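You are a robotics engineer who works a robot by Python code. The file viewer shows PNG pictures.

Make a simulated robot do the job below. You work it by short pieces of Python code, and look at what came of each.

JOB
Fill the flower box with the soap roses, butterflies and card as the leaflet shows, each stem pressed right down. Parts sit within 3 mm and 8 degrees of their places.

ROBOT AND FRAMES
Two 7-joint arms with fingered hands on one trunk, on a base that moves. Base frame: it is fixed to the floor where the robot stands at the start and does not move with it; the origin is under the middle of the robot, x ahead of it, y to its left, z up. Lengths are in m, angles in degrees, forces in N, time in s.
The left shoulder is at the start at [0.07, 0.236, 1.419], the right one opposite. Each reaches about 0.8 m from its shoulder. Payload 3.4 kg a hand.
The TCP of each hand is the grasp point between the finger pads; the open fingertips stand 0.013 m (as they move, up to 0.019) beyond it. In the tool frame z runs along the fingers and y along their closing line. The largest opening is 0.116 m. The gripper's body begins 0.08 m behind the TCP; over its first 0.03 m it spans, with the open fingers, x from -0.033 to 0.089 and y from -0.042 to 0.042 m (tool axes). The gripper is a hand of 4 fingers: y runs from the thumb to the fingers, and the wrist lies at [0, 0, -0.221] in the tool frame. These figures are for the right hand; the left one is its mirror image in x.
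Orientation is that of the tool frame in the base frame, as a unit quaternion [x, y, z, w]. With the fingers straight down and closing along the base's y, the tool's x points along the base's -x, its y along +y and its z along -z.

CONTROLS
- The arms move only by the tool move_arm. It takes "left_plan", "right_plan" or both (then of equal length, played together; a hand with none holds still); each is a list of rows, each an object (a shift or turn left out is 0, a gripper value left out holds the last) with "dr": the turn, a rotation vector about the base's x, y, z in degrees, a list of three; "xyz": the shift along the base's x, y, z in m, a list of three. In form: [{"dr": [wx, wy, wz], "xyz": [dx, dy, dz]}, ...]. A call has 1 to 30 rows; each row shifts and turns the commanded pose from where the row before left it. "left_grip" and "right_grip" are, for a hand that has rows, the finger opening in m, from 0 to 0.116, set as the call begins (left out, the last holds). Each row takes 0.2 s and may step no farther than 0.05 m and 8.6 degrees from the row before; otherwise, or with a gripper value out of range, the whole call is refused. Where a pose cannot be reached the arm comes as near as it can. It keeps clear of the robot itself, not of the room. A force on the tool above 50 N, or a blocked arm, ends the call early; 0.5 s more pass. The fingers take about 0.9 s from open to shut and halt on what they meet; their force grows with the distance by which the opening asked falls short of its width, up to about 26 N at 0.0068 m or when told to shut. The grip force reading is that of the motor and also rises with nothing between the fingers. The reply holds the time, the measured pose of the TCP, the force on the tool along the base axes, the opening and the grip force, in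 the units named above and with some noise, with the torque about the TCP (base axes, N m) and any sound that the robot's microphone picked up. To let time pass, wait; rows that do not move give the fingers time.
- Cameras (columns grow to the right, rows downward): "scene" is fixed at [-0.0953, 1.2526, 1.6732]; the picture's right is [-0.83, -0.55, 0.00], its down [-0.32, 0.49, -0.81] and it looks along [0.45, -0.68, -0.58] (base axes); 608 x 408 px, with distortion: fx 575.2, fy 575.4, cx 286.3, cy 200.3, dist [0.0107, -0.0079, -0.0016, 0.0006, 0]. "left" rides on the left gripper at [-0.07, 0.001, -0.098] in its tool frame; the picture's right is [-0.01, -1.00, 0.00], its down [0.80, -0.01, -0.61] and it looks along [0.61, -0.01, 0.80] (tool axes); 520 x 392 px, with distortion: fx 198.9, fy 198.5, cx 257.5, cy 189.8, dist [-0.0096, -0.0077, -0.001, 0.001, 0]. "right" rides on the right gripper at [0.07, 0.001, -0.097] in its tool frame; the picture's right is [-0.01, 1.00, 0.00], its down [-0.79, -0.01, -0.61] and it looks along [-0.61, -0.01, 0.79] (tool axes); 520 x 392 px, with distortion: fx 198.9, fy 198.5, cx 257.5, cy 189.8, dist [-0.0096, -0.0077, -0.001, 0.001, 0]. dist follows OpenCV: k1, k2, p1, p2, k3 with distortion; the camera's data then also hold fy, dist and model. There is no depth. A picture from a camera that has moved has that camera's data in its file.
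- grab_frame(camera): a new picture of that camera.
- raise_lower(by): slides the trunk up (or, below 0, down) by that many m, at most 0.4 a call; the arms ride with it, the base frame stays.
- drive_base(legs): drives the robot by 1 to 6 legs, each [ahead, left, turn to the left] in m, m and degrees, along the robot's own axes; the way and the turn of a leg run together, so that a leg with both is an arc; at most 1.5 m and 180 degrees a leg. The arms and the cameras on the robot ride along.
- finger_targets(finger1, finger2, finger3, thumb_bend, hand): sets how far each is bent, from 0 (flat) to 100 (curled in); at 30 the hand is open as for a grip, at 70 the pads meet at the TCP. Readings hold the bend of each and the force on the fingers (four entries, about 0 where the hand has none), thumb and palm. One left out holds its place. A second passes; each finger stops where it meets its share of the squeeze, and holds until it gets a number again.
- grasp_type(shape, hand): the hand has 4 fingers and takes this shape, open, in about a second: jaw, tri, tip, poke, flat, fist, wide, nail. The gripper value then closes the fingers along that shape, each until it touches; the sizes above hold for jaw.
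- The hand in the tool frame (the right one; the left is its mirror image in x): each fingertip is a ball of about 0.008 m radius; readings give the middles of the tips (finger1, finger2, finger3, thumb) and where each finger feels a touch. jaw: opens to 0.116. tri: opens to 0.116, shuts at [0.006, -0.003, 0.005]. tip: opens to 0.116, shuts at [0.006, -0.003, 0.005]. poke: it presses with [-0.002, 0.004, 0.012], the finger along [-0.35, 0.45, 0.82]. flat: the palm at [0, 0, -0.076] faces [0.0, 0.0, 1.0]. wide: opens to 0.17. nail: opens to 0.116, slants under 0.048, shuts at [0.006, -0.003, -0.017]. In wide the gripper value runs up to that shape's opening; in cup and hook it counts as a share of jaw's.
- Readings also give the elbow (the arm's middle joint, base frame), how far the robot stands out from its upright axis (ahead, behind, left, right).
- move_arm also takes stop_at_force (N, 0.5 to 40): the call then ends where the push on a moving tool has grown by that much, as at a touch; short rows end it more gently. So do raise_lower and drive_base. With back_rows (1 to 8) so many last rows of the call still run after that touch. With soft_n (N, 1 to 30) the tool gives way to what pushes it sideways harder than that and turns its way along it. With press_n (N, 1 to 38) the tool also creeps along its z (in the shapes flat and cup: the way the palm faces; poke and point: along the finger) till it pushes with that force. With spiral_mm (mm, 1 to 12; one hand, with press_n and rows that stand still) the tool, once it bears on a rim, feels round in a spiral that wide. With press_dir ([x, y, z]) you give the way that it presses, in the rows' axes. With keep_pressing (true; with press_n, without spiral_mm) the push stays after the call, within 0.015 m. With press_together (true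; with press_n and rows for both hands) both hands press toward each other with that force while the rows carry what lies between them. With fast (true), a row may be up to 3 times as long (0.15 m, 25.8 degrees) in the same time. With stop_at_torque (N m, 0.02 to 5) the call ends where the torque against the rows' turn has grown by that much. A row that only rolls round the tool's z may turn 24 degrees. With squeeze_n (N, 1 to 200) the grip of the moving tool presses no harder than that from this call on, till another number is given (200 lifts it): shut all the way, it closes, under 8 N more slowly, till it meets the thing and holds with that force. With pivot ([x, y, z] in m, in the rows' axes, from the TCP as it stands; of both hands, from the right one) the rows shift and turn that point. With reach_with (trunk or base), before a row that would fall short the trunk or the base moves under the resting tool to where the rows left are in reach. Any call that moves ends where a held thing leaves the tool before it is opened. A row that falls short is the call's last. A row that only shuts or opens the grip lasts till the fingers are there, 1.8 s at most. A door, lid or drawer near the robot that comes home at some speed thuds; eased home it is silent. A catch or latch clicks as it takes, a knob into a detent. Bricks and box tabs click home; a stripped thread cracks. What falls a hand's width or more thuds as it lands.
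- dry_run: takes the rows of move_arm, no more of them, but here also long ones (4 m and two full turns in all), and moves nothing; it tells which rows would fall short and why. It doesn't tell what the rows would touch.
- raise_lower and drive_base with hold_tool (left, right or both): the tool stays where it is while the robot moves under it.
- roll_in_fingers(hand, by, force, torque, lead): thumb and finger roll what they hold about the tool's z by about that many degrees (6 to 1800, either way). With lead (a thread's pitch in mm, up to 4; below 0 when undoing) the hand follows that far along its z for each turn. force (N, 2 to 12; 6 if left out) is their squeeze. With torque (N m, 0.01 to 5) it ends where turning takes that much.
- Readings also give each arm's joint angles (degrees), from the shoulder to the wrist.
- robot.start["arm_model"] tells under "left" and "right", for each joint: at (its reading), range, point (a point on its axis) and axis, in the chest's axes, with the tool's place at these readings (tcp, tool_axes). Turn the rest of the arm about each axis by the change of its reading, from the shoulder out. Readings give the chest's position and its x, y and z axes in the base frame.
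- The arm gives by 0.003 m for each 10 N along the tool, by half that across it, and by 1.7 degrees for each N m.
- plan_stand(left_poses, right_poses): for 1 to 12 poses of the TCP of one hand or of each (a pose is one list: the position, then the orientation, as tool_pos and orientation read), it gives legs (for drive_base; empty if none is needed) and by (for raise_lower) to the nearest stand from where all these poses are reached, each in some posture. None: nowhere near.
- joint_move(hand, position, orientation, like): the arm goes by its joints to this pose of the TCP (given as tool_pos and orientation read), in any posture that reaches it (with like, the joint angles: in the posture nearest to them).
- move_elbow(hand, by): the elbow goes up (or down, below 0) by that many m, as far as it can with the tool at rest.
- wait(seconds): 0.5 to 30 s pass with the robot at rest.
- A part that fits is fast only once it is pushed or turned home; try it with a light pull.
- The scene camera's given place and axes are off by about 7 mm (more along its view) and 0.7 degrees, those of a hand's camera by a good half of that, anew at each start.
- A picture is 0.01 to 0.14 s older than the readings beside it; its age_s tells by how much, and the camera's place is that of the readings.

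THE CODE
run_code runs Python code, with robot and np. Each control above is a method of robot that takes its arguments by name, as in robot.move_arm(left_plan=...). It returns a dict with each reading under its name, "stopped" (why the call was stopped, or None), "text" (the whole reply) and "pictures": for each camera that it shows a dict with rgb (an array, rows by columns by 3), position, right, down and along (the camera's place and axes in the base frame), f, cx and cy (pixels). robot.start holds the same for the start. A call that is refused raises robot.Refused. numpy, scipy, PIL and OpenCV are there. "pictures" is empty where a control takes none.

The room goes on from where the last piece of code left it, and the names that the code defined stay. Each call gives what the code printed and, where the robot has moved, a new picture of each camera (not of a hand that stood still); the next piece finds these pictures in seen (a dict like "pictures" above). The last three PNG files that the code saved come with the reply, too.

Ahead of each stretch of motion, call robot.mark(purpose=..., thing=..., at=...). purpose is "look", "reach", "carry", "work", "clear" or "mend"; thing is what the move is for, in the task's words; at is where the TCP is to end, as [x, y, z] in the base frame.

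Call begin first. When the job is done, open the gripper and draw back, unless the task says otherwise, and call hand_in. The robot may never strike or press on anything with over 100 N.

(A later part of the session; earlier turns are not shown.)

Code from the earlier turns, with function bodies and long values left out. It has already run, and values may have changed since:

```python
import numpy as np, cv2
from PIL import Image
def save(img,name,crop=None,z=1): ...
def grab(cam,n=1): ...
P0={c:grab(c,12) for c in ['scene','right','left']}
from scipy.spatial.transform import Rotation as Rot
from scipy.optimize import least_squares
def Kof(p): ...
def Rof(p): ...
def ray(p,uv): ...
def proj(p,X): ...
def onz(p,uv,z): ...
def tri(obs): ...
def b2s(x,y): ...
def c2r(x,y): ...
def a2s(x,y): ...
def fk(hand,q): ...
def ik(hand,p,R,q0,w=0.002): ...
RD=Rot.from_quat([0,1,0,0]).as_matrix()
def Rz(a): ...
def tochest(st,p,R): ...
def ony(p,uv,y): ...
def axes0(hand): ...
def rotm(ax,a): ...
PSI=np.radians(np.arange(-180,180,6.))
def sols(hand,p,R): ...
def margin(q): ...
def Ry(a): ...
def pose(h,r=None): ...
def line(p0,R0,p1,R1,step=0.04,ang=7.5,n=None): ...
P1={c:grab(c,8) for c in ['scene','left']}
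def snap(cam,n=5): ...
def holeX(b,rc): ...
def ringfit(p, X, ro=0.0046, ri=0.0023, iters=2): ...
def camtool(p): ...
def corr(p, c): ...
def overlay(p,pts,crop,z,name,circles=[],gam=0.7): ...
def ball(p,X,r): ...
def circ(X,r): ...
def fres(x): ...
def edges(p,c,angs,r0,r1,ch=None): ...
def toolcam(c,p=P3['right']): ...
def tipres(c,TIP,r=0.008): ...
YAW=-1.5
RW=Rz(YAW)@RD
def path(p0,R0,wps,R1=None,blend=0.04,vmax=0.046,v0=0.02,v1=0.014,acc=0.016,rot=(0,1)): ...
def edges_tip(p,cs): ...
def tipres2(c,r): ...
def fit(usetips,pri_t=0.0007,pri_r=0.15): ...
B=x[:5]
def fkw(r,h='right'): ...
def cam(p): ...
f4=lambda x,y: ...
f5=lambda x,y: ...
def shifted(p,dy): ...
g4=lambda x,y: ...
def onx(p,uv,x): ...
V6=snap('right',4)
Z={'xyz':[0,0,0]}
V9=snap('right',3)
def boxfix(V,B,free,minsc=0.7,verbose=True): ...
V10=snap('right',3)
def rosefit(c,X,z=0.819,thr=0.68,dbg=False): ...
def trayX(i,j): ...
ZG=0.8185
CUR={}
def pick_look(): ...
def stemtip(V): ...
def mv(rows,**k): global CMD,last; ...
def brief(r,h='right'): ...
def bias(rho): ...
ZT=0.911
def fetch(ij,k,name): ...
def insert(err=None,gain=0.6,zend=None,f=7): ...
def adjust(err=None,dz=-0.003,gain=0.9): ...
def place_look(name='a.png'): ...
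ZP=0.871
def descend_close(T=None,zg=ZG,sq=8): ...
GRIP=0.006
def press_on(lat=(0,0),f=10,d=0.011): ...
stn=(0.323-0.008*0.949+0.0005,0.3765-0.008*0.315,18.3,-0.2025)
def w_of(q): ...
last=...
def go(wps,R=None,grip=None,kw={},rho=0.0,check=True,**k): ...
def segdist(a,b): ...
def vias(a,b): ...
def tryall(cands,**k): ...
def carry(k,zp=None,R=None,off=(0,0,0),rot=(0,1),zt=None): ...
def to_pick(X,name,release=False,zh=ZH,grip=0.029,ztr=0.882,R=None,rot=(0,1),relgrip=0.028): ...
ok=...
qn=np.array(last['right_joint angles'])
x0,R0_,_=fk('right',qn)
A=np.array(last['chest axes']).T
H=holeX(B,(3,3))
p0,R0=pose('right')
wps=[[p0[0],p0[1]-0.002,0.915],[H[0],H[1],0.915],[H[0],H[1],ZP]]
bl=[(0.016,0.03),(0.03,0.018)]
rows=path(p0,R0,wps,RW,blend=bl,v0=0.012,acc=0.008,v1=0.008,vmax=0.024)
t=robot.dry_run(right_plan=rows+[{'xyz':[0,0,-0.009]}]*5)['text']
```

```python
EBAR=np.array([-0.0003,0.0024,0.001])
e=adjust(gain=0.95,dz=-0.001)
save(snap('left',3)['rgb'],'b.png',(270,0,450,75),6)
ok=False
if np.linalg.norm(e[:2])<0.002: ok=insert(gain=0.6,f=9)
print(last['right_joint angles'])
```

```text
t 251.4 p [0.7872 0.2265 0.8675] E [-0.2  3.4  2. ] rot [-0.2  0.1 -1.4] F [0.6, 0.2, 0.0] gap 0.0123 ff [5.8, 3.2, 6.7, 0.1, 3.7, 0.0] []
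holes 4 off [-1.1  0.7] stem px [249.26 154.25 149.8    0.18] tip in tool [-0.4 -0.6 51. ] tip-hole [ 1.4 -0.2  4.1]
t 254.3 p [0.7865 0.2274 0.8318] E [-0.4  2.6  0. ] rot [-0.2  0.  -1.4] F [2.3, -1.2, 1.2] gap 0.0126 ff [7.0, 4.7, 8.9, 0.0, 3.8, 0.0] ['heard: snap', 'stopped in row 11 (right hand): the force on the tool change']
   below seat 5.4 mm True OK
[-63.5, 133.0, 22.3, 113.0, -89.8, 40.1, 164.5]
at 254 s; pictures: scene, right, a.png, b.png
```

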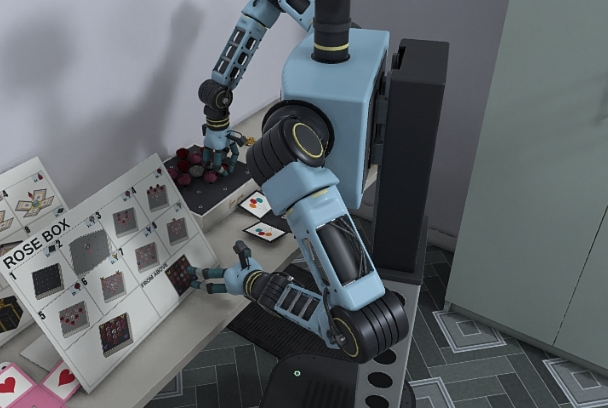

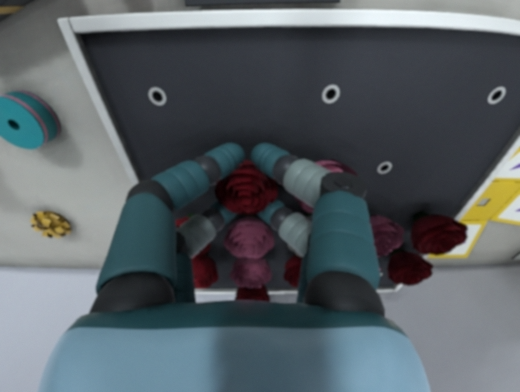

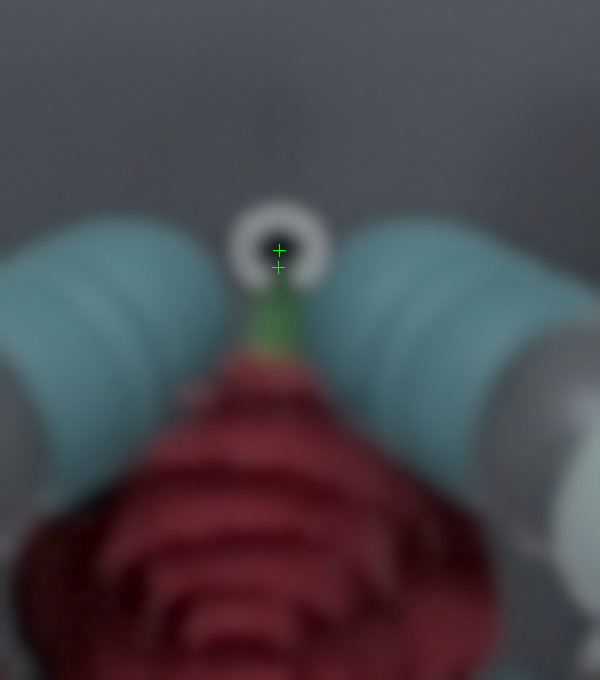

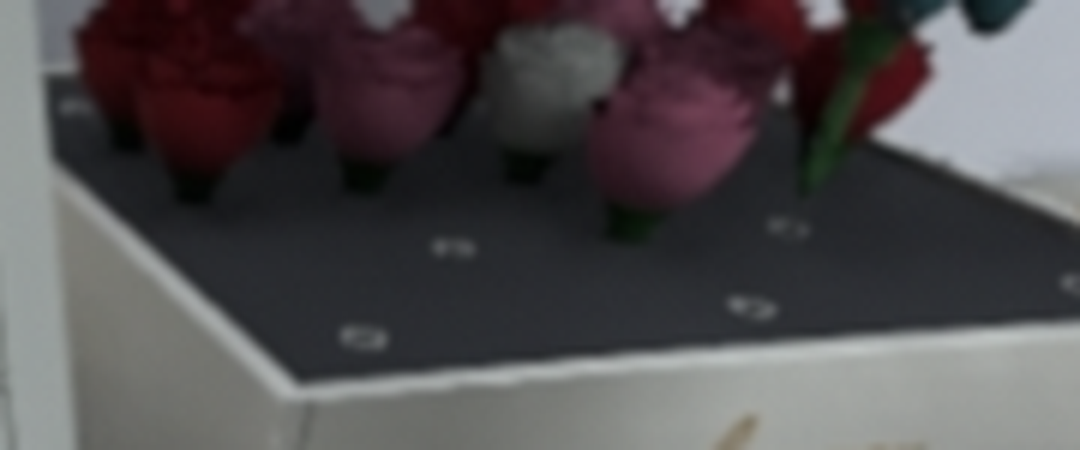

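```python
to_pick(trayX(3,3),'red soap rose',release=True)
r,c=pick_look()
assert np.linalg.norm((r[0]-CUR['X'])[:2])<0.004
descend_close()
def probe(k,vs,zt=ZT,R=None,rot=(0,1),vmax=0.046,P=(0.76,0.39,0.825)):
    H=holeX(B,k);p0,R0=pose('right')
    wps=[[p0[0],p0[1],zt]]+[[v[0],v[1],zt] for v in vs]+[[H[0],H[1],zt],[H[0],H[1],ZP]];bl=[(0.052,0.09)]+[(0.15,0.15)]*len(vs)+[(0.07,0.026)]
    rows=path(p0,R0,wps,RW if R is None else R,blend=bl,v0=0.01,acc=0.012,v1=0.008,rot=rot,vmax=vmax)
    ex=[{'xyz':[0,0,-0.045]}]+([{'xyz':(np.array(P)-[H[0],H[1],ZP-0.045]).tolist()}] if P else [])
    if len(rows)+len(ex)>30: return len(rows),'too long'
    return len(rows),robot.dry_run(right_plan=rows+ex)['text'][:120].split('\n')[0]
for vs in [[(0.72,0.02)],[(0.76,-0.02)],[(0.78,-0.06)],[(0.80,-0.10)],[(0.72,-0.15)],[(0.84,0.0)]]:
    print(vs,probe((3,1),vs))
```

```text
t 255.6 p [0.7863 0.228  0.8315] E [-0.2  2.   0.3] rot [-0.1  0.1 -1.4] F [0.4, 0.8, 0.2] gap 0.028 ff [0.0, 0.0, 0.1, 0.0, 0.0, 0.1] []
t 260.1 p [ 0.5187 -0.2234  0.8473] E [ 1.   0.2 -0.3] rot [ 0.   0.  -1.7] F [-0.1, 0.1, -0.3] gap 0.0279 ff [0.0, 0.0, 0.0, 0.1, 0.0, 0.0] []
   q [  49.  130. -119.   96.  -50.   32.   45.]
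rose [-1.1  1.3] 0.0188 37 0.0006 hand err [-0.2  0.9]
t 261.7 p [ 0.5208 -0.2251  0.8184] E [-0.5  1.7  0.4] rot [ 0.   0.  -1.7] F [1.0, 0.5, -0.3] gap 0.0279 ff [0.0, 0.0, 0.0, 0.0, 0.0, 0.0] []
t 262.8 p [ 0.5204 -0.2252  0.8183] E [-0.1  1.8  0.5] rot [ 0.   0.  -1.7] F [0.3, 0.6, 0.1] gap 0.0129 ff [5.9, 5.6, 5.5, 0.0, 5.5, 0.1] []
   grasp err [ 0.5 -0.5 -0.2] [[0.0187, 0.0138, 0.004], [-0.0184, 0.0158, 0.0041], [-0.0182, -0.0137, 0.0043], [0.0191, -0.0118, 0.0035]] [0.09, -0.08, -0.09] 8.4
[(0.72, 0.02)] (19, 'every row is in reach')
[(0.76, -0.02)] (20, 'every row is in reach')
[(0.78, -0.06)] (20, 'every row is in reach')
[(0.8, -0.1)] (21, 'every row is in reach')
[(0.72, -0.15)] (20, 'every row is in reach')
[(0.84, 0.0)] (21, 'every row is in reach')
at 263 s; pictures: scene, right
```

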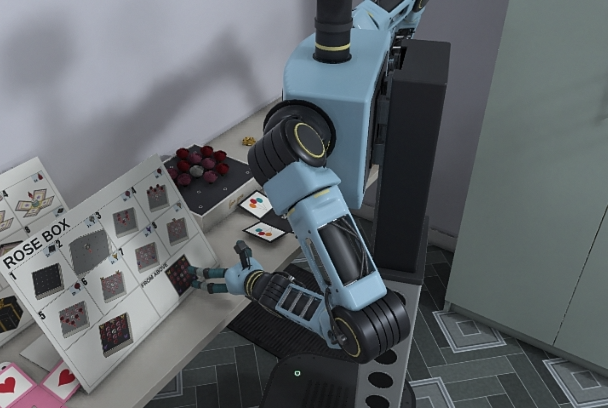

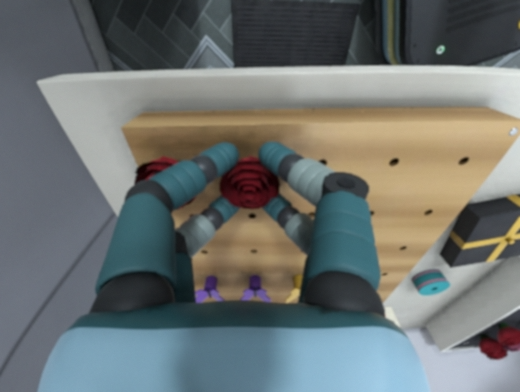

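```python
def vias(a,b):
    c=[[],[(0.76,-0.03)],[(0.80,-0.08)]]
    return c if segdist(a,b)>0.30 else c[1:]
EBAR=np.array([0.0,0.0015,0.0005])
carry((3,1));place_look();save(snap('left',3)['rgb'],'b.png',(270,0,450,75),6)
print(robot.dry_run(right_plan=[{'xyz':[0,0,-0.005]}]*9)['text'][:150])
```

```text
t 268.0 p [0.7912 0.3235 0.8722] E [-1.5  1.3 -0.7] rot [-0.1  0.1 -1.7] F [-0.2, 0.3, 0.1] gap 0.013 ff [7.2, 6.4, 8.7, 0.1, 6.6, 0.0] []
   q [-64. 147.  33. 109. -79.  44. 171.]
holes 4 off [-0.8 -0.1] stem px [249.08 153.3  149.4    0.15] tip in tool [-0.2 -0.7 51.1] tip-hole [ 2.4 -0.5  8.7]
right hand would fall short: row 4, 5, 6, 7, 8, 9 (row 4: joint 1, 2, 7 at its end (1 is at the shoulder); short by 0.007 m and 0.0 degrees; another p
at 268 s; pictures: scene, right, a.png, b.png
```

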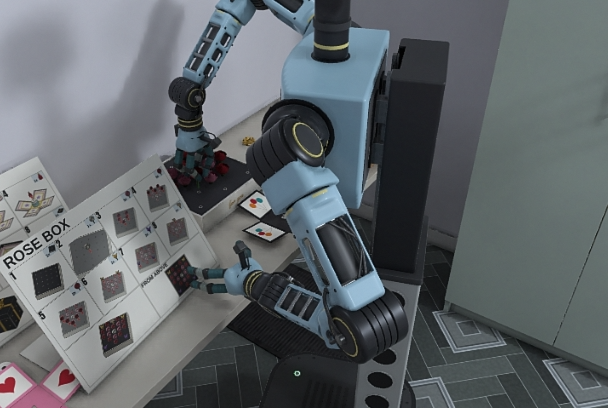

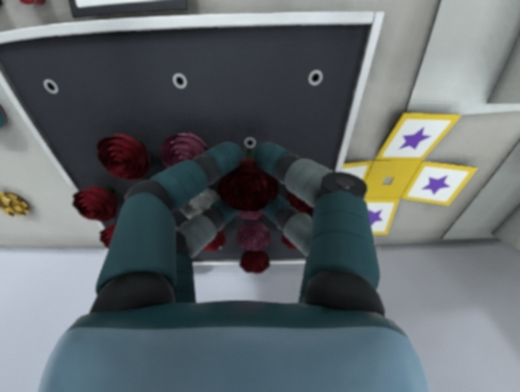

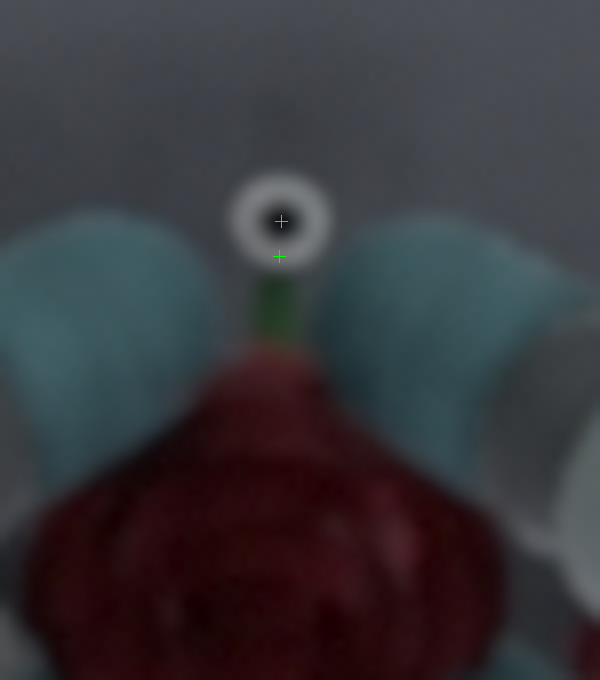

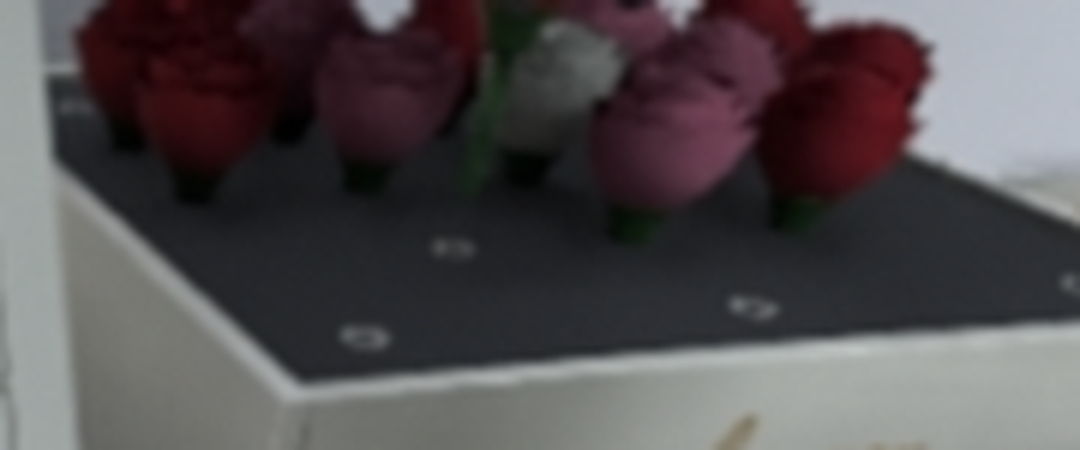

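```python
qn=np.array(last['right_joint angles']);x0,R0_,_=fk('right',qn);A=np.array(last['chest axes']).T
for dz in (0.03,0.05,0.07):
    q1=qn.copy();out=[]
    for d in ([0,0,0],[-0.002,0,-0.02],[-0.002,0,-0.047]):
        q1,e=ik('right',x0+A.T@(np.array(d)+[0,0,dz]),R0_,q1);out.append((np.round(q1).tolist(),round(e,2)))
    print(dz,out)
R90=Rz(YAW+90)@RD
for dz in (0,-0.05):
  print('trunk',dz);s2=(stn[0],stn[1],stn[2],stn[3]+dz)
  for nm,P,R in [('31',holeX(B,(3,1)),RW),('42',holeX(B,(4,2)),RW),('t34',trayX(3,4),RW)]+[(str(k),holeX(B,k),R90) for k in [(0,0),(0,4),(4,0),(4,4),(0,2)]]+[('t0%d'%j,trayX(0,j),R90) for j in (1,4)]:
    o=[]
    for z in (0.825,0.905):
        p,Rr=tochest(s2,(P[0],P[1],z),R);q,el=sols('right',p,Rr)
        m=margin(q);m[:,PSI>0]=-99
        o.append([round(m[k].max()) for k in range(4)])
    print('  ',nm,o)
print(last['left_joint angles'],last['left_tool_pos'])
```

```text
0.03 [([-60.0, 145.0, 34.0, 112.0, -76.0, 48.0, 169.0], np.float64(0.0)), ([-63.0, 146.0, 33.0, 111.0, -78.0, 46.0, 171.0], np.float64(0.0)), ([-66.0, 147.0, 32.0, 109.0, -81.0, 42.0, 172.0], np.float64(0.43))]
0.05 [([-57.0, 143.0, 35.0, 113.0, -75.0, 51.0, 168.0], np.float64(0.0)), ([-60.0, 145.0, 34.0, 112.0, -77.0, 48.0, 170.0], np.float64(0.0)), ([-64.0, 147.0, 33.0, 110.0, -79.0, 45.0, 171.0], np.float64(0.0))]
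0.07 [([-54.0, 142.0, 36.0, 114.0, -73.0, 53.0, 167.0], np.float64(0.0)), ([-57.0, 143.0, 35.0, 113.0, -75.0, 51.0, 168.0], np.float64(0.0)), ([-61.0, 145.0, 34.0, 112.0, -77.0, 47.0, 170.0], np.float64(0.0))]
trunk 0
   31 [[40, 18, -5, -5], [32, 11, 4, 3]]
   42 [[25, 17, 2, -5], [17, 10, 14, -1]]
   t34 [[21, 21, 20, 28], [12, 12, 16, 22]]
   (0, 0) [[42, 44, -21, -21], [40, 40, -13, -13]]
   (0, 4) [[30, 48, -6, -6], [32, 41, 6, 6]]
   (4, 0) [[36, 36, -10, -10], [28, 28, -2, -2]]
   (4, 4) [[21, 21, 14, 14], [13, 13, 13, 13]]
   (0, 2) [[39, 45, -12, -12], [41, 41, -2, -2]]
   t01 [[12, 22, 17, 33], [4, 13, 15, 21]]
   t04 [[29, 29, 30, 46], [19, 19, 30, 34]]
trunk -0.05
   31 [[35, 13, 1, 1], [30, 7, 8, 6]]
   42 [[20, 12, 9, -4], [15, 5, 15, 5]]
   t34 [[16, 16, 19, 26], [7, 7, 10, 15]]
   (0, 0) [[42, 42, -15, -15], [36, 36, -10, -10]]
   (0, 4) [[31, 44, 2, 2], [32, 36, 11, 11]]
   (4, 0) [[31, 31, -4, -4], [26, 26, 3, 3]]
   (4, 4) [[15, 15, 15, 15], [10, 10, 10, 10]]
   (0, 2) [[40, 43, -5, -5], [36, 36, 2, 2]]
   t01 [[7, 16, 13, 25], [0, 10, 9, 17]]
   t04 [[22, 22, 31, 38], [13, 13, 28, 29]]
[-45.6, 30.5, -30.6, 115.6, -145.7, -15.0, -124.6] [0.5661, 0.5232, 0.8146]
at 268 s; pictures: none, as the robot has not moved
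```

```python
robot.mark(purpose='mend',thing=CUR['name'],at=pose('right')[0].tolist())
last=robot.raise_lower(by=-0.065,hold_tool='both')
CMD=pose('right')[0]+EBAR
brief(last);print(last['right_joint angles'],last['left_tool_pos'],last['left_joint angles'],last['chest position'],last['left_ft_force'])
place_look();save(snap('left',3)['rgb'],'b.png',(270,0,450,75),6)
print(robot.dry_run(right_plan=[{'xyz':[0,0,-0.005]}]*9)['text'][:150])
```

```text
t 269.6 p [0.7909 0.3235 0.8721] E [0.  1.5 0.5] rot [-0.1  0.1 -1.7] F [0.3, 0.1, -0.5] gap 0.0129 ff [7.5, 6.4, 8.8, 0.1, 6.4, 0.0] []
[-55.0, 142.4, 35.8, 113.7, -73.3, 52.9, 167.4] [0.5663, 0.5242, 0.815] [-55.9, 28.3, -23.6, 131.1, -144.7, -5.2, -129.6] [0.3237, 0.376, 1.1601] [-0.5, 0.8, -0.7]
holes 4 off [-0.6  0.5] stem px [249.07 153.5  149.7    0.16] tip in tool [-0.3 -0.7 51.1] tip-hole [ 2.2 -1.2  8.6]
every row is in reach
right fingertips at the last pose, as now bent (base frame): [[0.772, 0.335, 0.824], [0.81, 0.337, 0.825], [0.809, 0.31, 0.824],
at 270 s; pictures: scene, a.png, b.png
```

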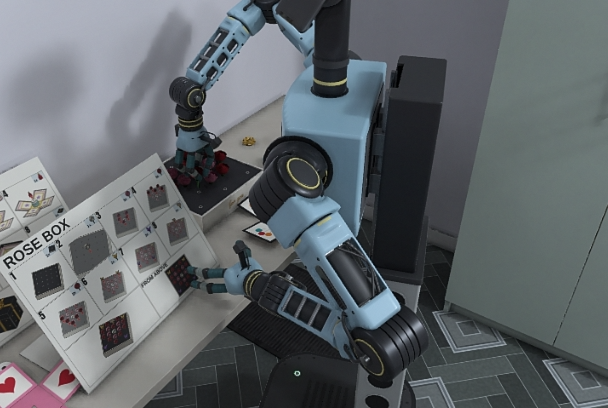

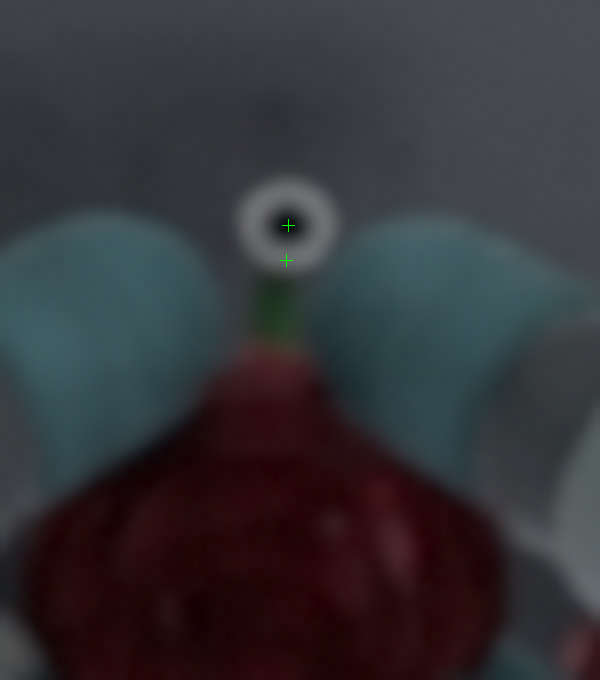

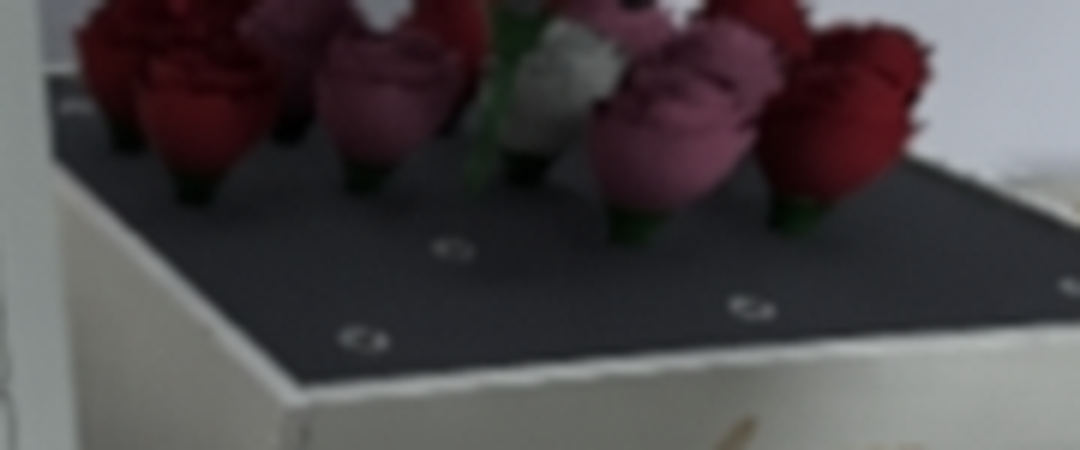

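```python
VL=snap('left',8)
def leftcal(VL,obs):
    def f(x):
        q=dict(VL);q['position']=VL['position']+x[:3];q['right'],q['down'],q['along']=(Rof(VL)@Rot.from_rotvec(x[3:]).as_matrix()).T
        return q
    s=least_squares(lambda x:np.r_[np.concatenate([proj(f(x),holeX(B,k))[0]-uv for k,uv in obs.items()])/0.2,x[:3]/0.006,x[3:]/0.01],np.zeros(6))
    print('left fit',s.x,np.round(s.fun[:-6]*0.2,2));return f(s.x)
fl=lambda x,y:np.array([x,y])/6+[269.5,-.5]
QL=leftcal(VL,{(4,0):fl(363,340),(4,2):fl(751,307),(3,1):fl(453,248),(0,0):fl(75,106)})
H=holeX(B,(3,1))
cR_=cam(CUR['Vh']);cR_['position']=cR_['position']-[-0.0006,0.0005,0]
im=overlay(QL,[H,H+[0,0,0.009],H+[0,0,0.03]],(325,0,375,55),18,'a.png',gam=0.5)
for uv in [fl(478,195),fl(476,200)]:
    X,e=tri([(QL,uv),(cR_,np.array([249.07,149.7]))]);print(np.round((X-H)*1000,1),e)
```

```text
left fit [-0.0072 -0.0037  0.0012 -0.0075 -0.0039  0.0045] [ 0.02 -0.08  0.02 -0.01 -0.01  0.13 -0.03 -0.03]
[ 0.3 -1.7 11.2] [array([-0.6, -0.3]), array([-0.9, -0.8])]
[ 0.8 -1.8 10.1] [array([-0.7, -0.3]), array([-1. , -0.8])]
at 270 s; pictures: a.png
```

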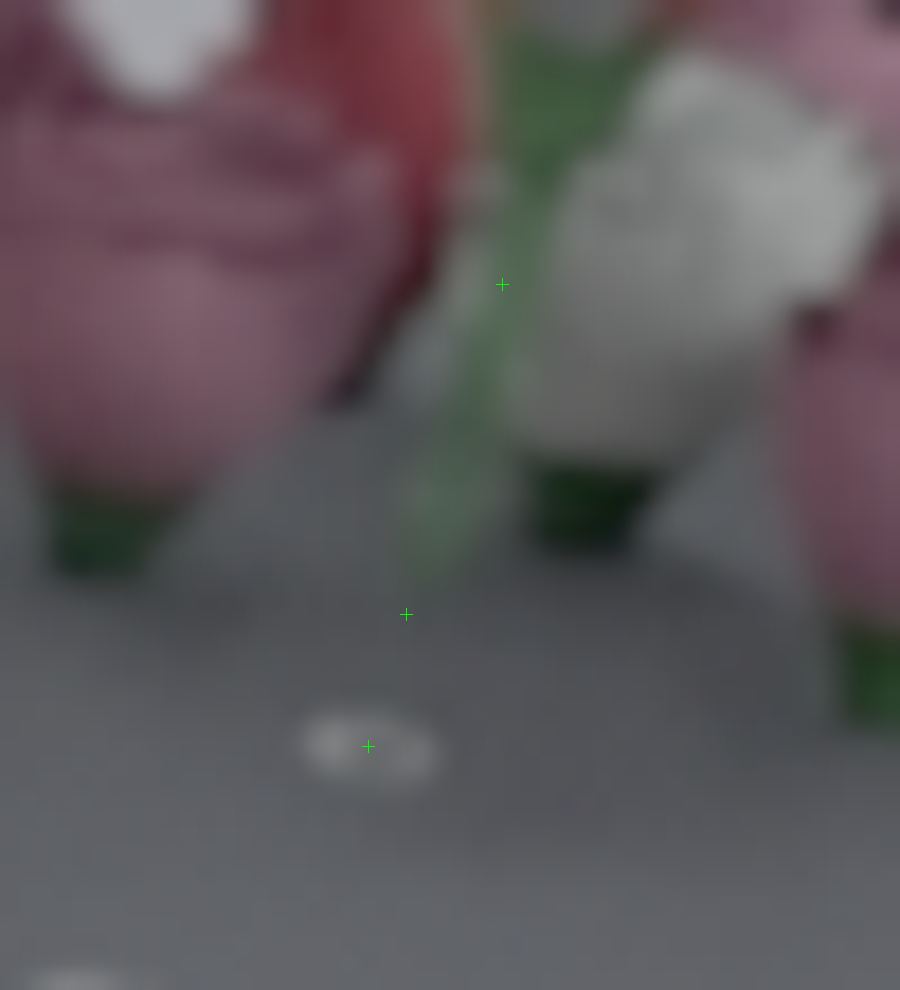

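```python
ok=insert(err=[0.001,-0.0015,0],gain=0.8,f=9)
RC=RW
def descend_close(T=None,zg=ZG,sq=8):
    if T is None: T=0.75*(CUR['fit']-0.001*RC[:,0])+0.25*CUR['X']
    p0,R0=pose('right');d=np.array([T[0],T[1],zg])-p0+bias(0.6)
    rv=np.degrees(Rot.from_matrix(RC@R0.T).as_rotvec()); rv=rv*(np.abs(rv)>0.5)
    rows=[{'xyz':[d[0],d[1],d[2]*0.25],'dr':rv.tolist()}]+[{'xyz':[0,0,d[2]*0.25]}]*3
    r=mv(rows,stop_at_force=4)
    if r['stopped']: raise Exception('touch on descent')
    r=mv([Z],right_grip=GRIP,squeeze_n=sq)
    CUR['grasp']=pose('right')[0];CUR['gerr']=CUR['grasp']-[T[0],T[1],zg];print('   grasp err',np.round(CUR['gerr']*1000,1),r['right_fingertips'],r.get('right_mean force'),r['right_grip_force'])
    ff=r['right_finger forces']
    if sum(ff)<8: raise Exception('no grip')
    return r
if ok:
    RC=R90
    to_pick(trayX(3,4),'red soap rose',release=True,R=RC,rot=(0.1,0.92))
    r,c=pick_look()
    overlay(c,[r[0]],(170,90,330,240),5,'a.png',[circ(r[0],r[1])]);
```

```text
t 272.7 p [0.7896 0.3238 0.8336] E [0.5 2.4 0. ] rot [-0.1  0.  -1.7] F [-3.0, -0.2, 2.2] gap 0.0136 ff [8.4, 6.5, 10.0, 0.1, 7.9, 0.0] ['heard: snap', 'stopped in row 13 (right hand): the force on the tool change']
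   below seat 3.7 mm True OK
t 273.8 p [0.7924 0.3247 0.8342] E [-2.3  1.5 -0.6] rot [-0.1  0.1 -1.7] F [0.2, 0.6, 0.7] gap 0.0277 ff [0.0, 0.0, 0.0, 0.1, 0.0, 0.1] []
t 278.2 p [ 0.5173 -0.2773  0.8466] E [ 1.3  0.2 -0.1] rot [ 0.4 -0.1 88.7] F [0.8, 0.0, 0.9] gap 0.0274 ff [0.0, 0.0, 0.0, 0.1, 0.0, 0.0] []
   q [  58.  137. -112.   85.  -56.   52.  -49.]
rose [-0.4  0.2] 0.0182 37 0.0004 hand err [-0.9  1. ]
at 278 s; pictures: scene, right, a.png
```

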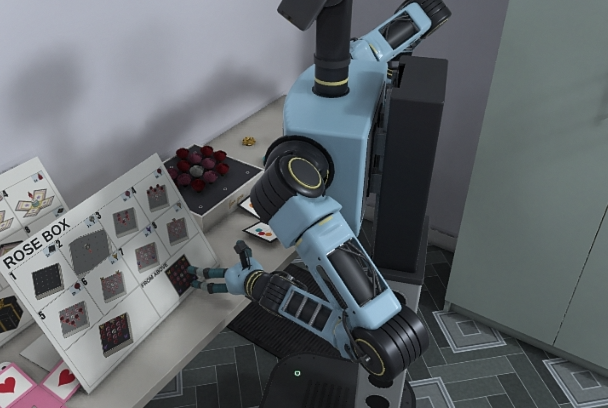

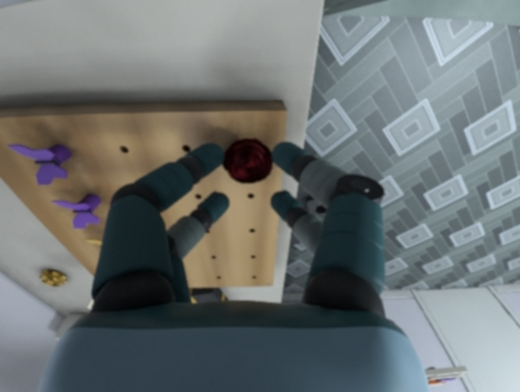

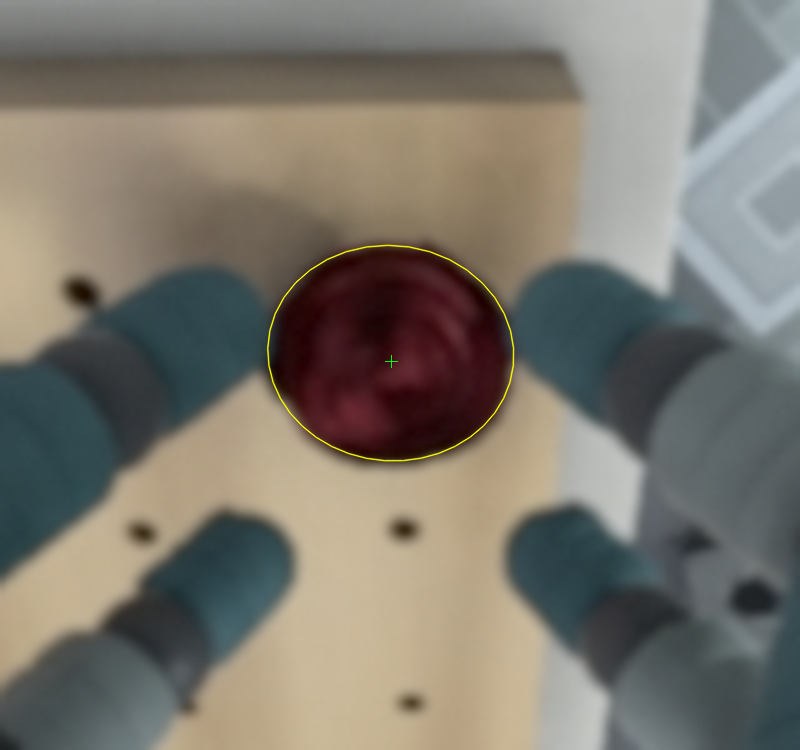

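```python
VT=CUR['Vp']
descend_close(T=0.5*(CUR['fit']+CUR['X']))
VT2=snap('right',4)
carry((4,2),R=RC);place_look();save(snap('left',3)['rgb'],'b.png',(270,0,450,75),6)
print(robot.dry_run(right_plan=[{'xyz':[0,0,-0.005]}]*9)['text'][:150])
```

```text
t 280.6 p [ 0.5187 -0.2794  0.8177] E [0.5 1.7 0.9] rot [ 0.4 -0.3 88.5] F [-0.1, -0.4, 0.1] gap 0.0274 ff [0.0, 0.0, 0.0, 0.0, 0.0, 0.0] []
t 282.0 p [ 0.5186 -0.2793  0.8177] E [0.6 1.6 0.9] rot [ 0.4 -0.3 88.5] F [0.4, -0.6, 0.3] gap 0.0136 ff [6.2, 3.5, 5.6, 0.1, 3.4, 0.0] []
   grasp err [ 0.2 -0.8 -0.8] [[0.0188, 0.0131, 0.004], [-0.0192, 0.0103, 0.0041], [-0.0191, -0.0134, 0.0041], [0.0189, -0.0122, 0.0038]] [0.05, -0.35, 0.22] 5.5
t 287.2 p [0.7394 0.2753 0.8708] E [0.1 1.7 0.7] rot [ 0.1  0.1 88.8] F [1.1, -0.7, -1.2] gap 0.0114 ff [9.3, 3.1, 9.4, 0.0, 3.0, 0.0] []
   q [-46. 131.  28. 129. -83.  54.  82.]
holes 2 off [-0.1  0.4] stem px [250.51 153.11 150.7    0.12] tip in tool [-0.7  0.5 50.5] tip-hole [-0.7  0.1  7.9]
every row is in reach
right fingertips at the last pose, as now bent (base frame): [[0.728, 0.257, 0.823], [0.735, 0.294, 0.825], [0.752, 0.294, 0.822
at 287 s; pictures: scene, right, a.png, b.png
```

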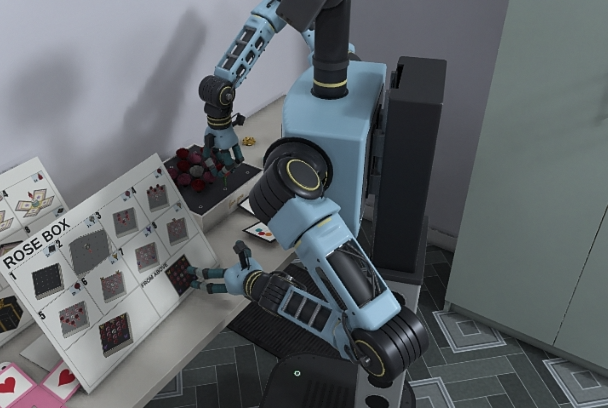

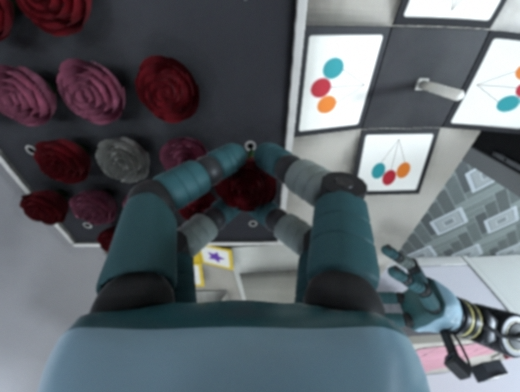

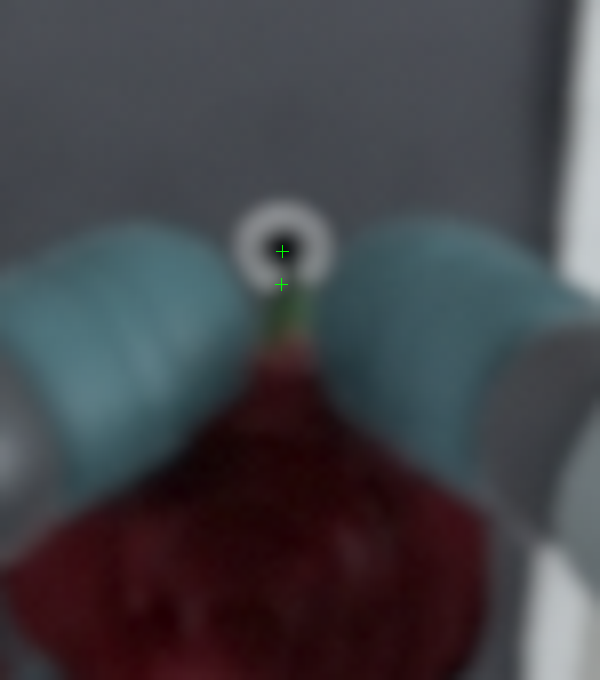

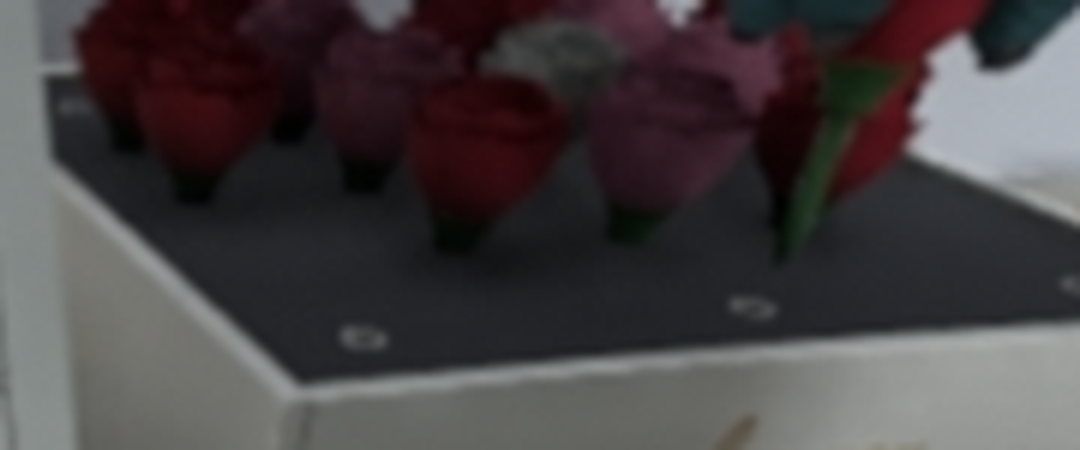

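```python
ok=insert(gain=0.6,f=9)
VE=snap('right',3)
save(np.clip((VT['avg']/255)**0.7*255,0,255).astype(np.uint8),'a.png',(0,120,130,260),8)
save(np.clip((V9['avg']/255)**0.7*255,0,255).astype(np.uint8),'b.png',(0,110,230,190),7)
save(np.clip((V6['avg']/255)**0.7*255,0,255).astype(np.uint8),'c.png',(0,125,160,205),9)
c=cam(V10);print('table far edge / wall foot',onz(c,[[100,229],[60,228],[420,226]],0.757))
```

```text
t 290.3 p [0.7389 0.2763 0.8319] E [1.  0.7 0. ] rot [ 0.   0.1 88.8] F [-2.8, 1.2, 1.1] gap 0.0114 ff [10.3, 4.6, 10.1, 0.0, 2.3, 0.0] ['heard: snap', 'stopped in row 12 (right hand): the force on the tool change']
   below seat 4.8 mm True OK
table far edge / wall foot [[ 1.0035  0.0065  0.757 ]
 [ 0.9991 -0.0621  0.757 ]
 [ 1.0187  0.5392  0.757 ]]
at 290 s; pictures: scene, right, a.png, b.png, c.png
```

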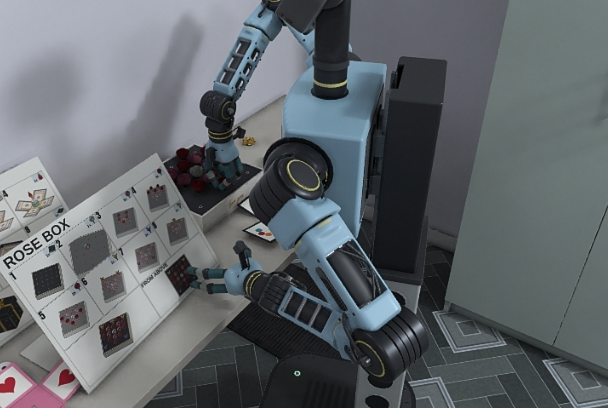

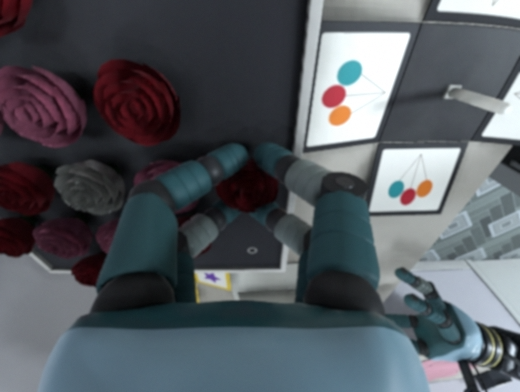

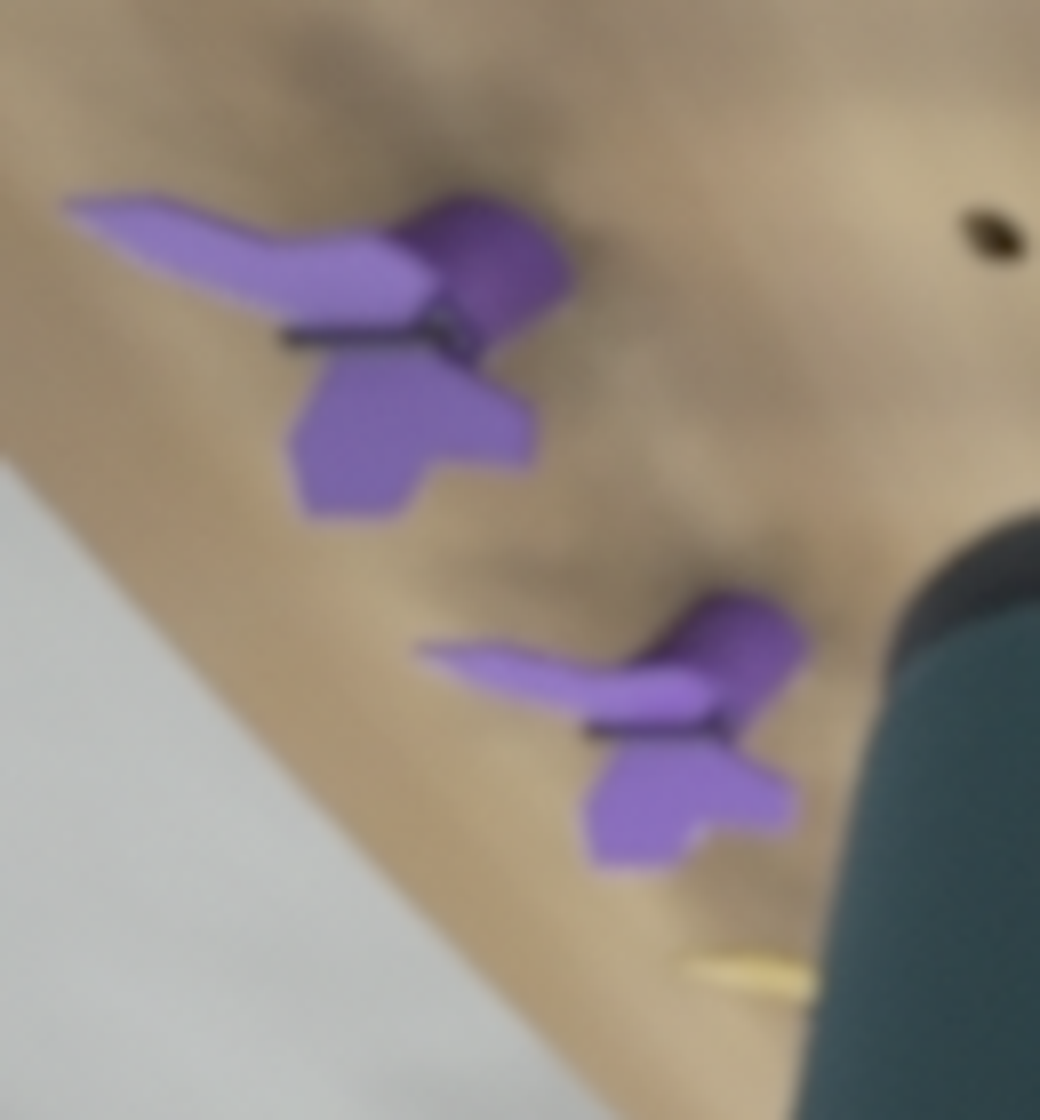

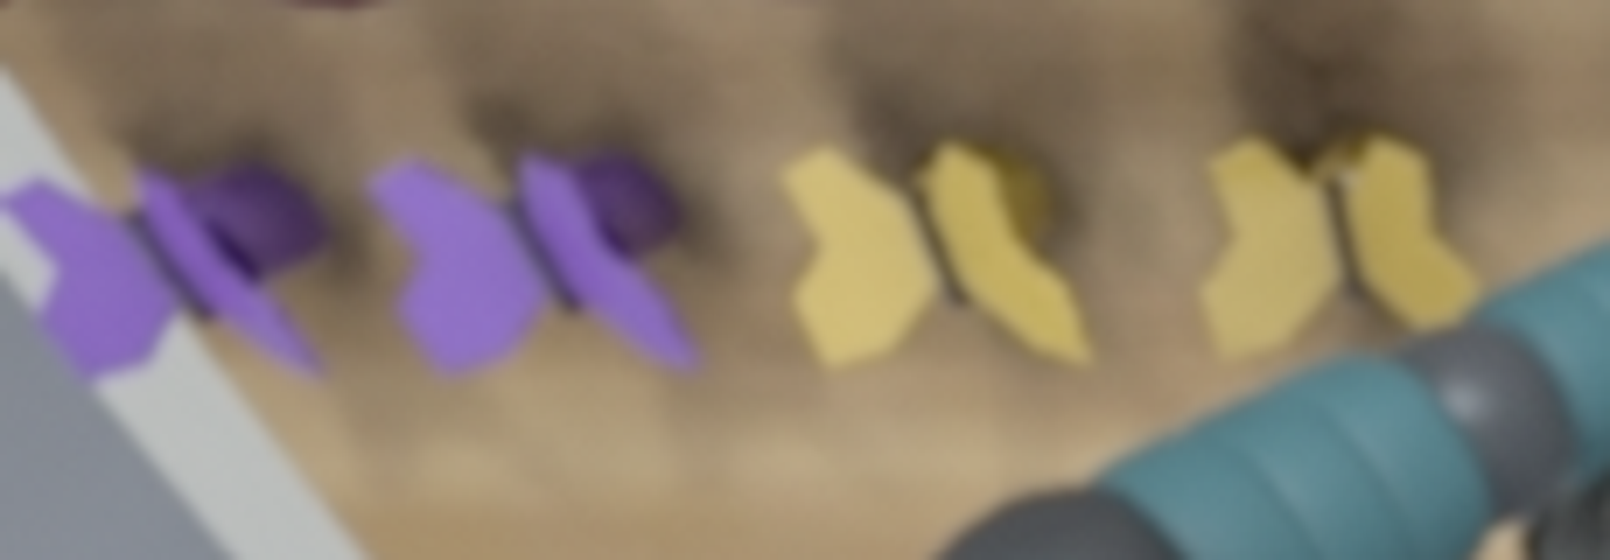

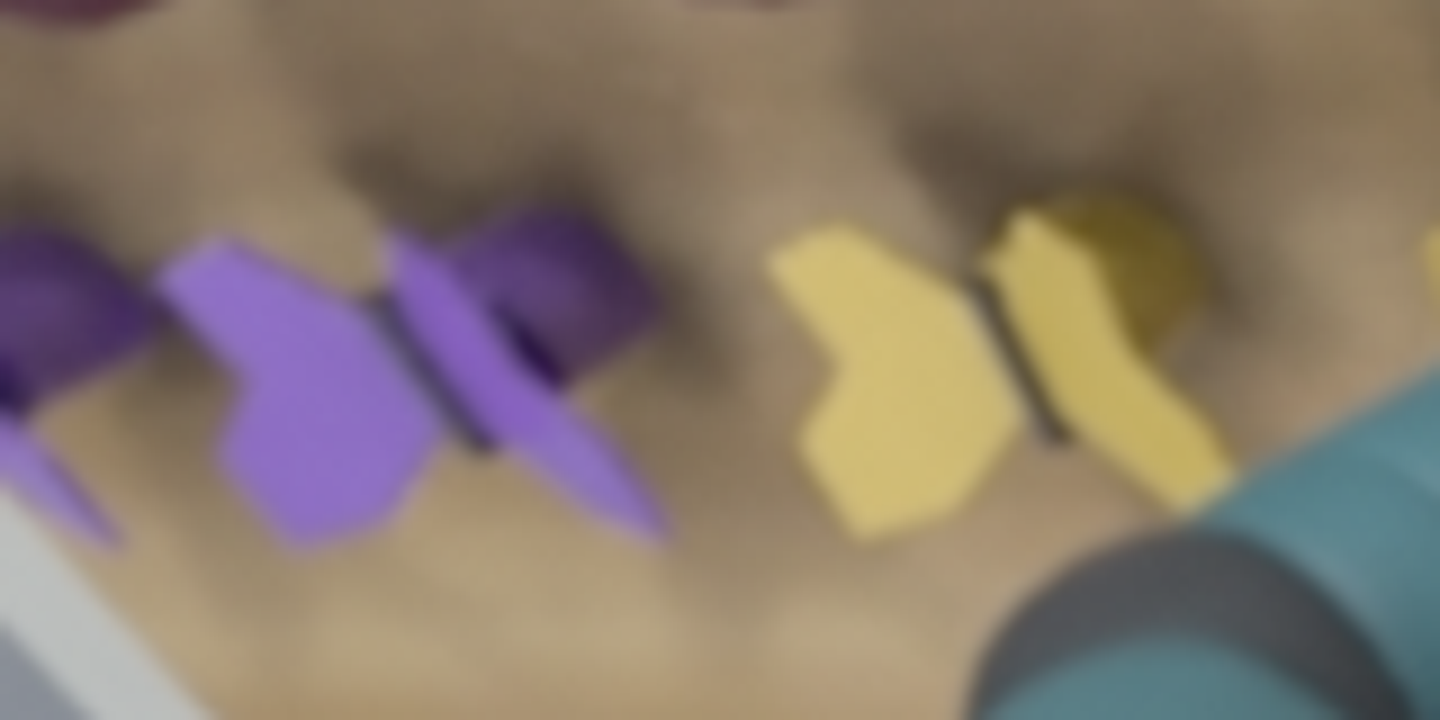

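```python
cT_,c9,c6=cam(VT),cam(V9),cam(V6)
fa=lambda x,y:np.array([x,y])/8+[-.5,119.5]
fb=lambda x,y:np.array([x,y])/7+[-.5,109.5]
fc=lambda x,y:np.array([x,y])/9+[-.5,124.5]
W3=trayX(0,3)
BF={}
for k,(a_,b_,c_) in {'R fore tip':((413,650),(445,377),(297,552)),'R fore side':((500,642),(398,303),(215,455)),'R hind out':((675,665),(366,184),(157,280)),'R hind in':((718,692),(413,157),(222,235)),
  'L fore tip':((590,870),(700,375),(672,548)),'L hind in':((797,793),(528,152),(392,228)),'body front':((582,730),(573,310),(487,452)),'body back':((722,730),(508,200),(372,297))}.items():
    X,e=tri([(cT_,fa(*a_)),(c9,fb(*b_)),(c6,fc(*c_))]);BF[k]=Rz(-YAW)@(X-W3);print(k,np.round(BF[k]*1000,1),e)
ims=[]
for c,crop in ((cT_,(30,130,110,240)),(c6,(0,130,80,240))):
    C=[]
    for j in (3,4):
        W=trayX(0,j)
        C+=[circ(W+[0,0,0.7934],0.0075),circ(W+[0,0,0.8134],0.0075)]
    ims.append(overlay(c,[],crop,9,'a.png',C))
Image.fromarray(np.hstack(ims)).save('a.png')
```

```text
R fore tip [ 14.1 -17.1 819.7] [array([-1.3,  0.3]), array([ 0.4, -0.3]), array([-0.1, -0.6])]
R fore side [  3.7 -17.8 819.2] [array([-0.9,  0.2]), array([0.2, 0.1]), array([ 0. , -0.9])]
R hind out [-12.2 -13.  817.7] [array([-1.1,  0.2]), array([ 0.5, -0.2]), array([-0.3, -0.7])]
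R hind in [-14.3  -7.4 815.7] [array([ 0.6, -0.1]), array([0.1, 0.3]), array([-0.3,  0.2])]
L fore tip [ 14.4  18.3 819.8] [array([-0.8,  0.2]), array([ 0.4, -0.3]), array([-0.2, -0.4])]
L hind in [-14.9   8.6 816.2] [array([-0.2,  0. ]), array([ 0.4, -0. ]), array([-0.4, -0.1])]
body front [  8.    0.1 813.9] [array([ 0.1, -0. ]), array([0.3, 0.2]), array([-0.4, -0.1])]
body back [ -8.1   0.4 814. ] [array([-0.9,  0.2]), array([ 0.4, -0.2]), array([-0.2, -0.6])]
at 290 s; pictures: a.png
```

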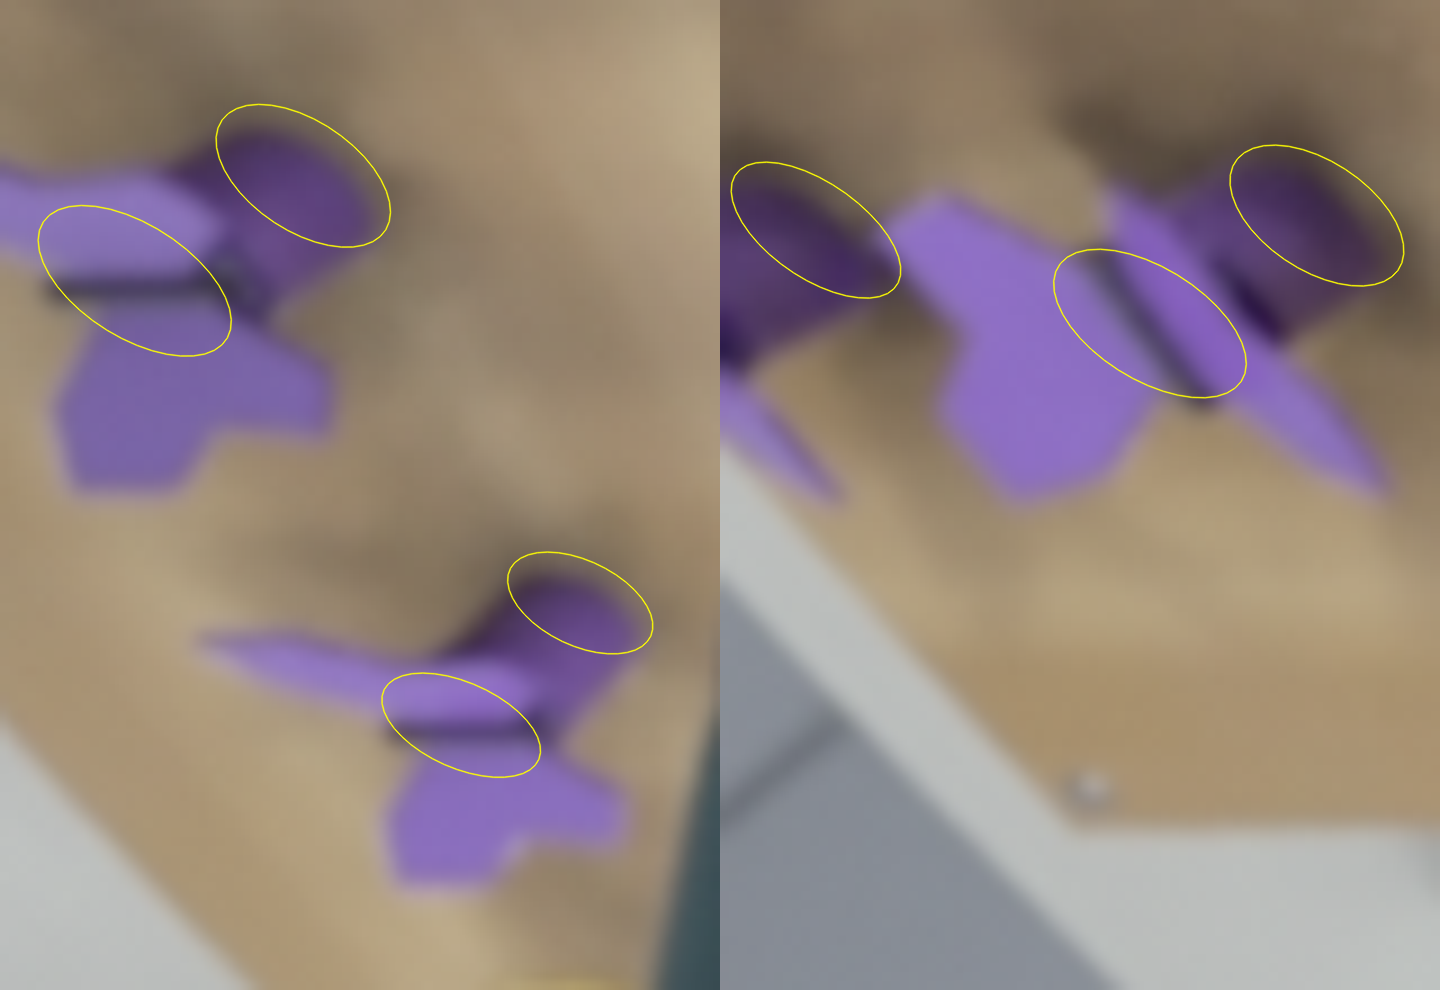

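```python
save(P0['right']['rgb'],'a.png',(130,100,250,290),6)
save(P1['scene']['rgb'],'b.png',(150,0,400,170),5)
save(np.clip((VE['avg']/255)**0.8*255,0,255).astype(np.uint8),'c.png',(0,150,330,392),4)
```

```text
at 290 s; pictures: a.png, b.png, c.png
```

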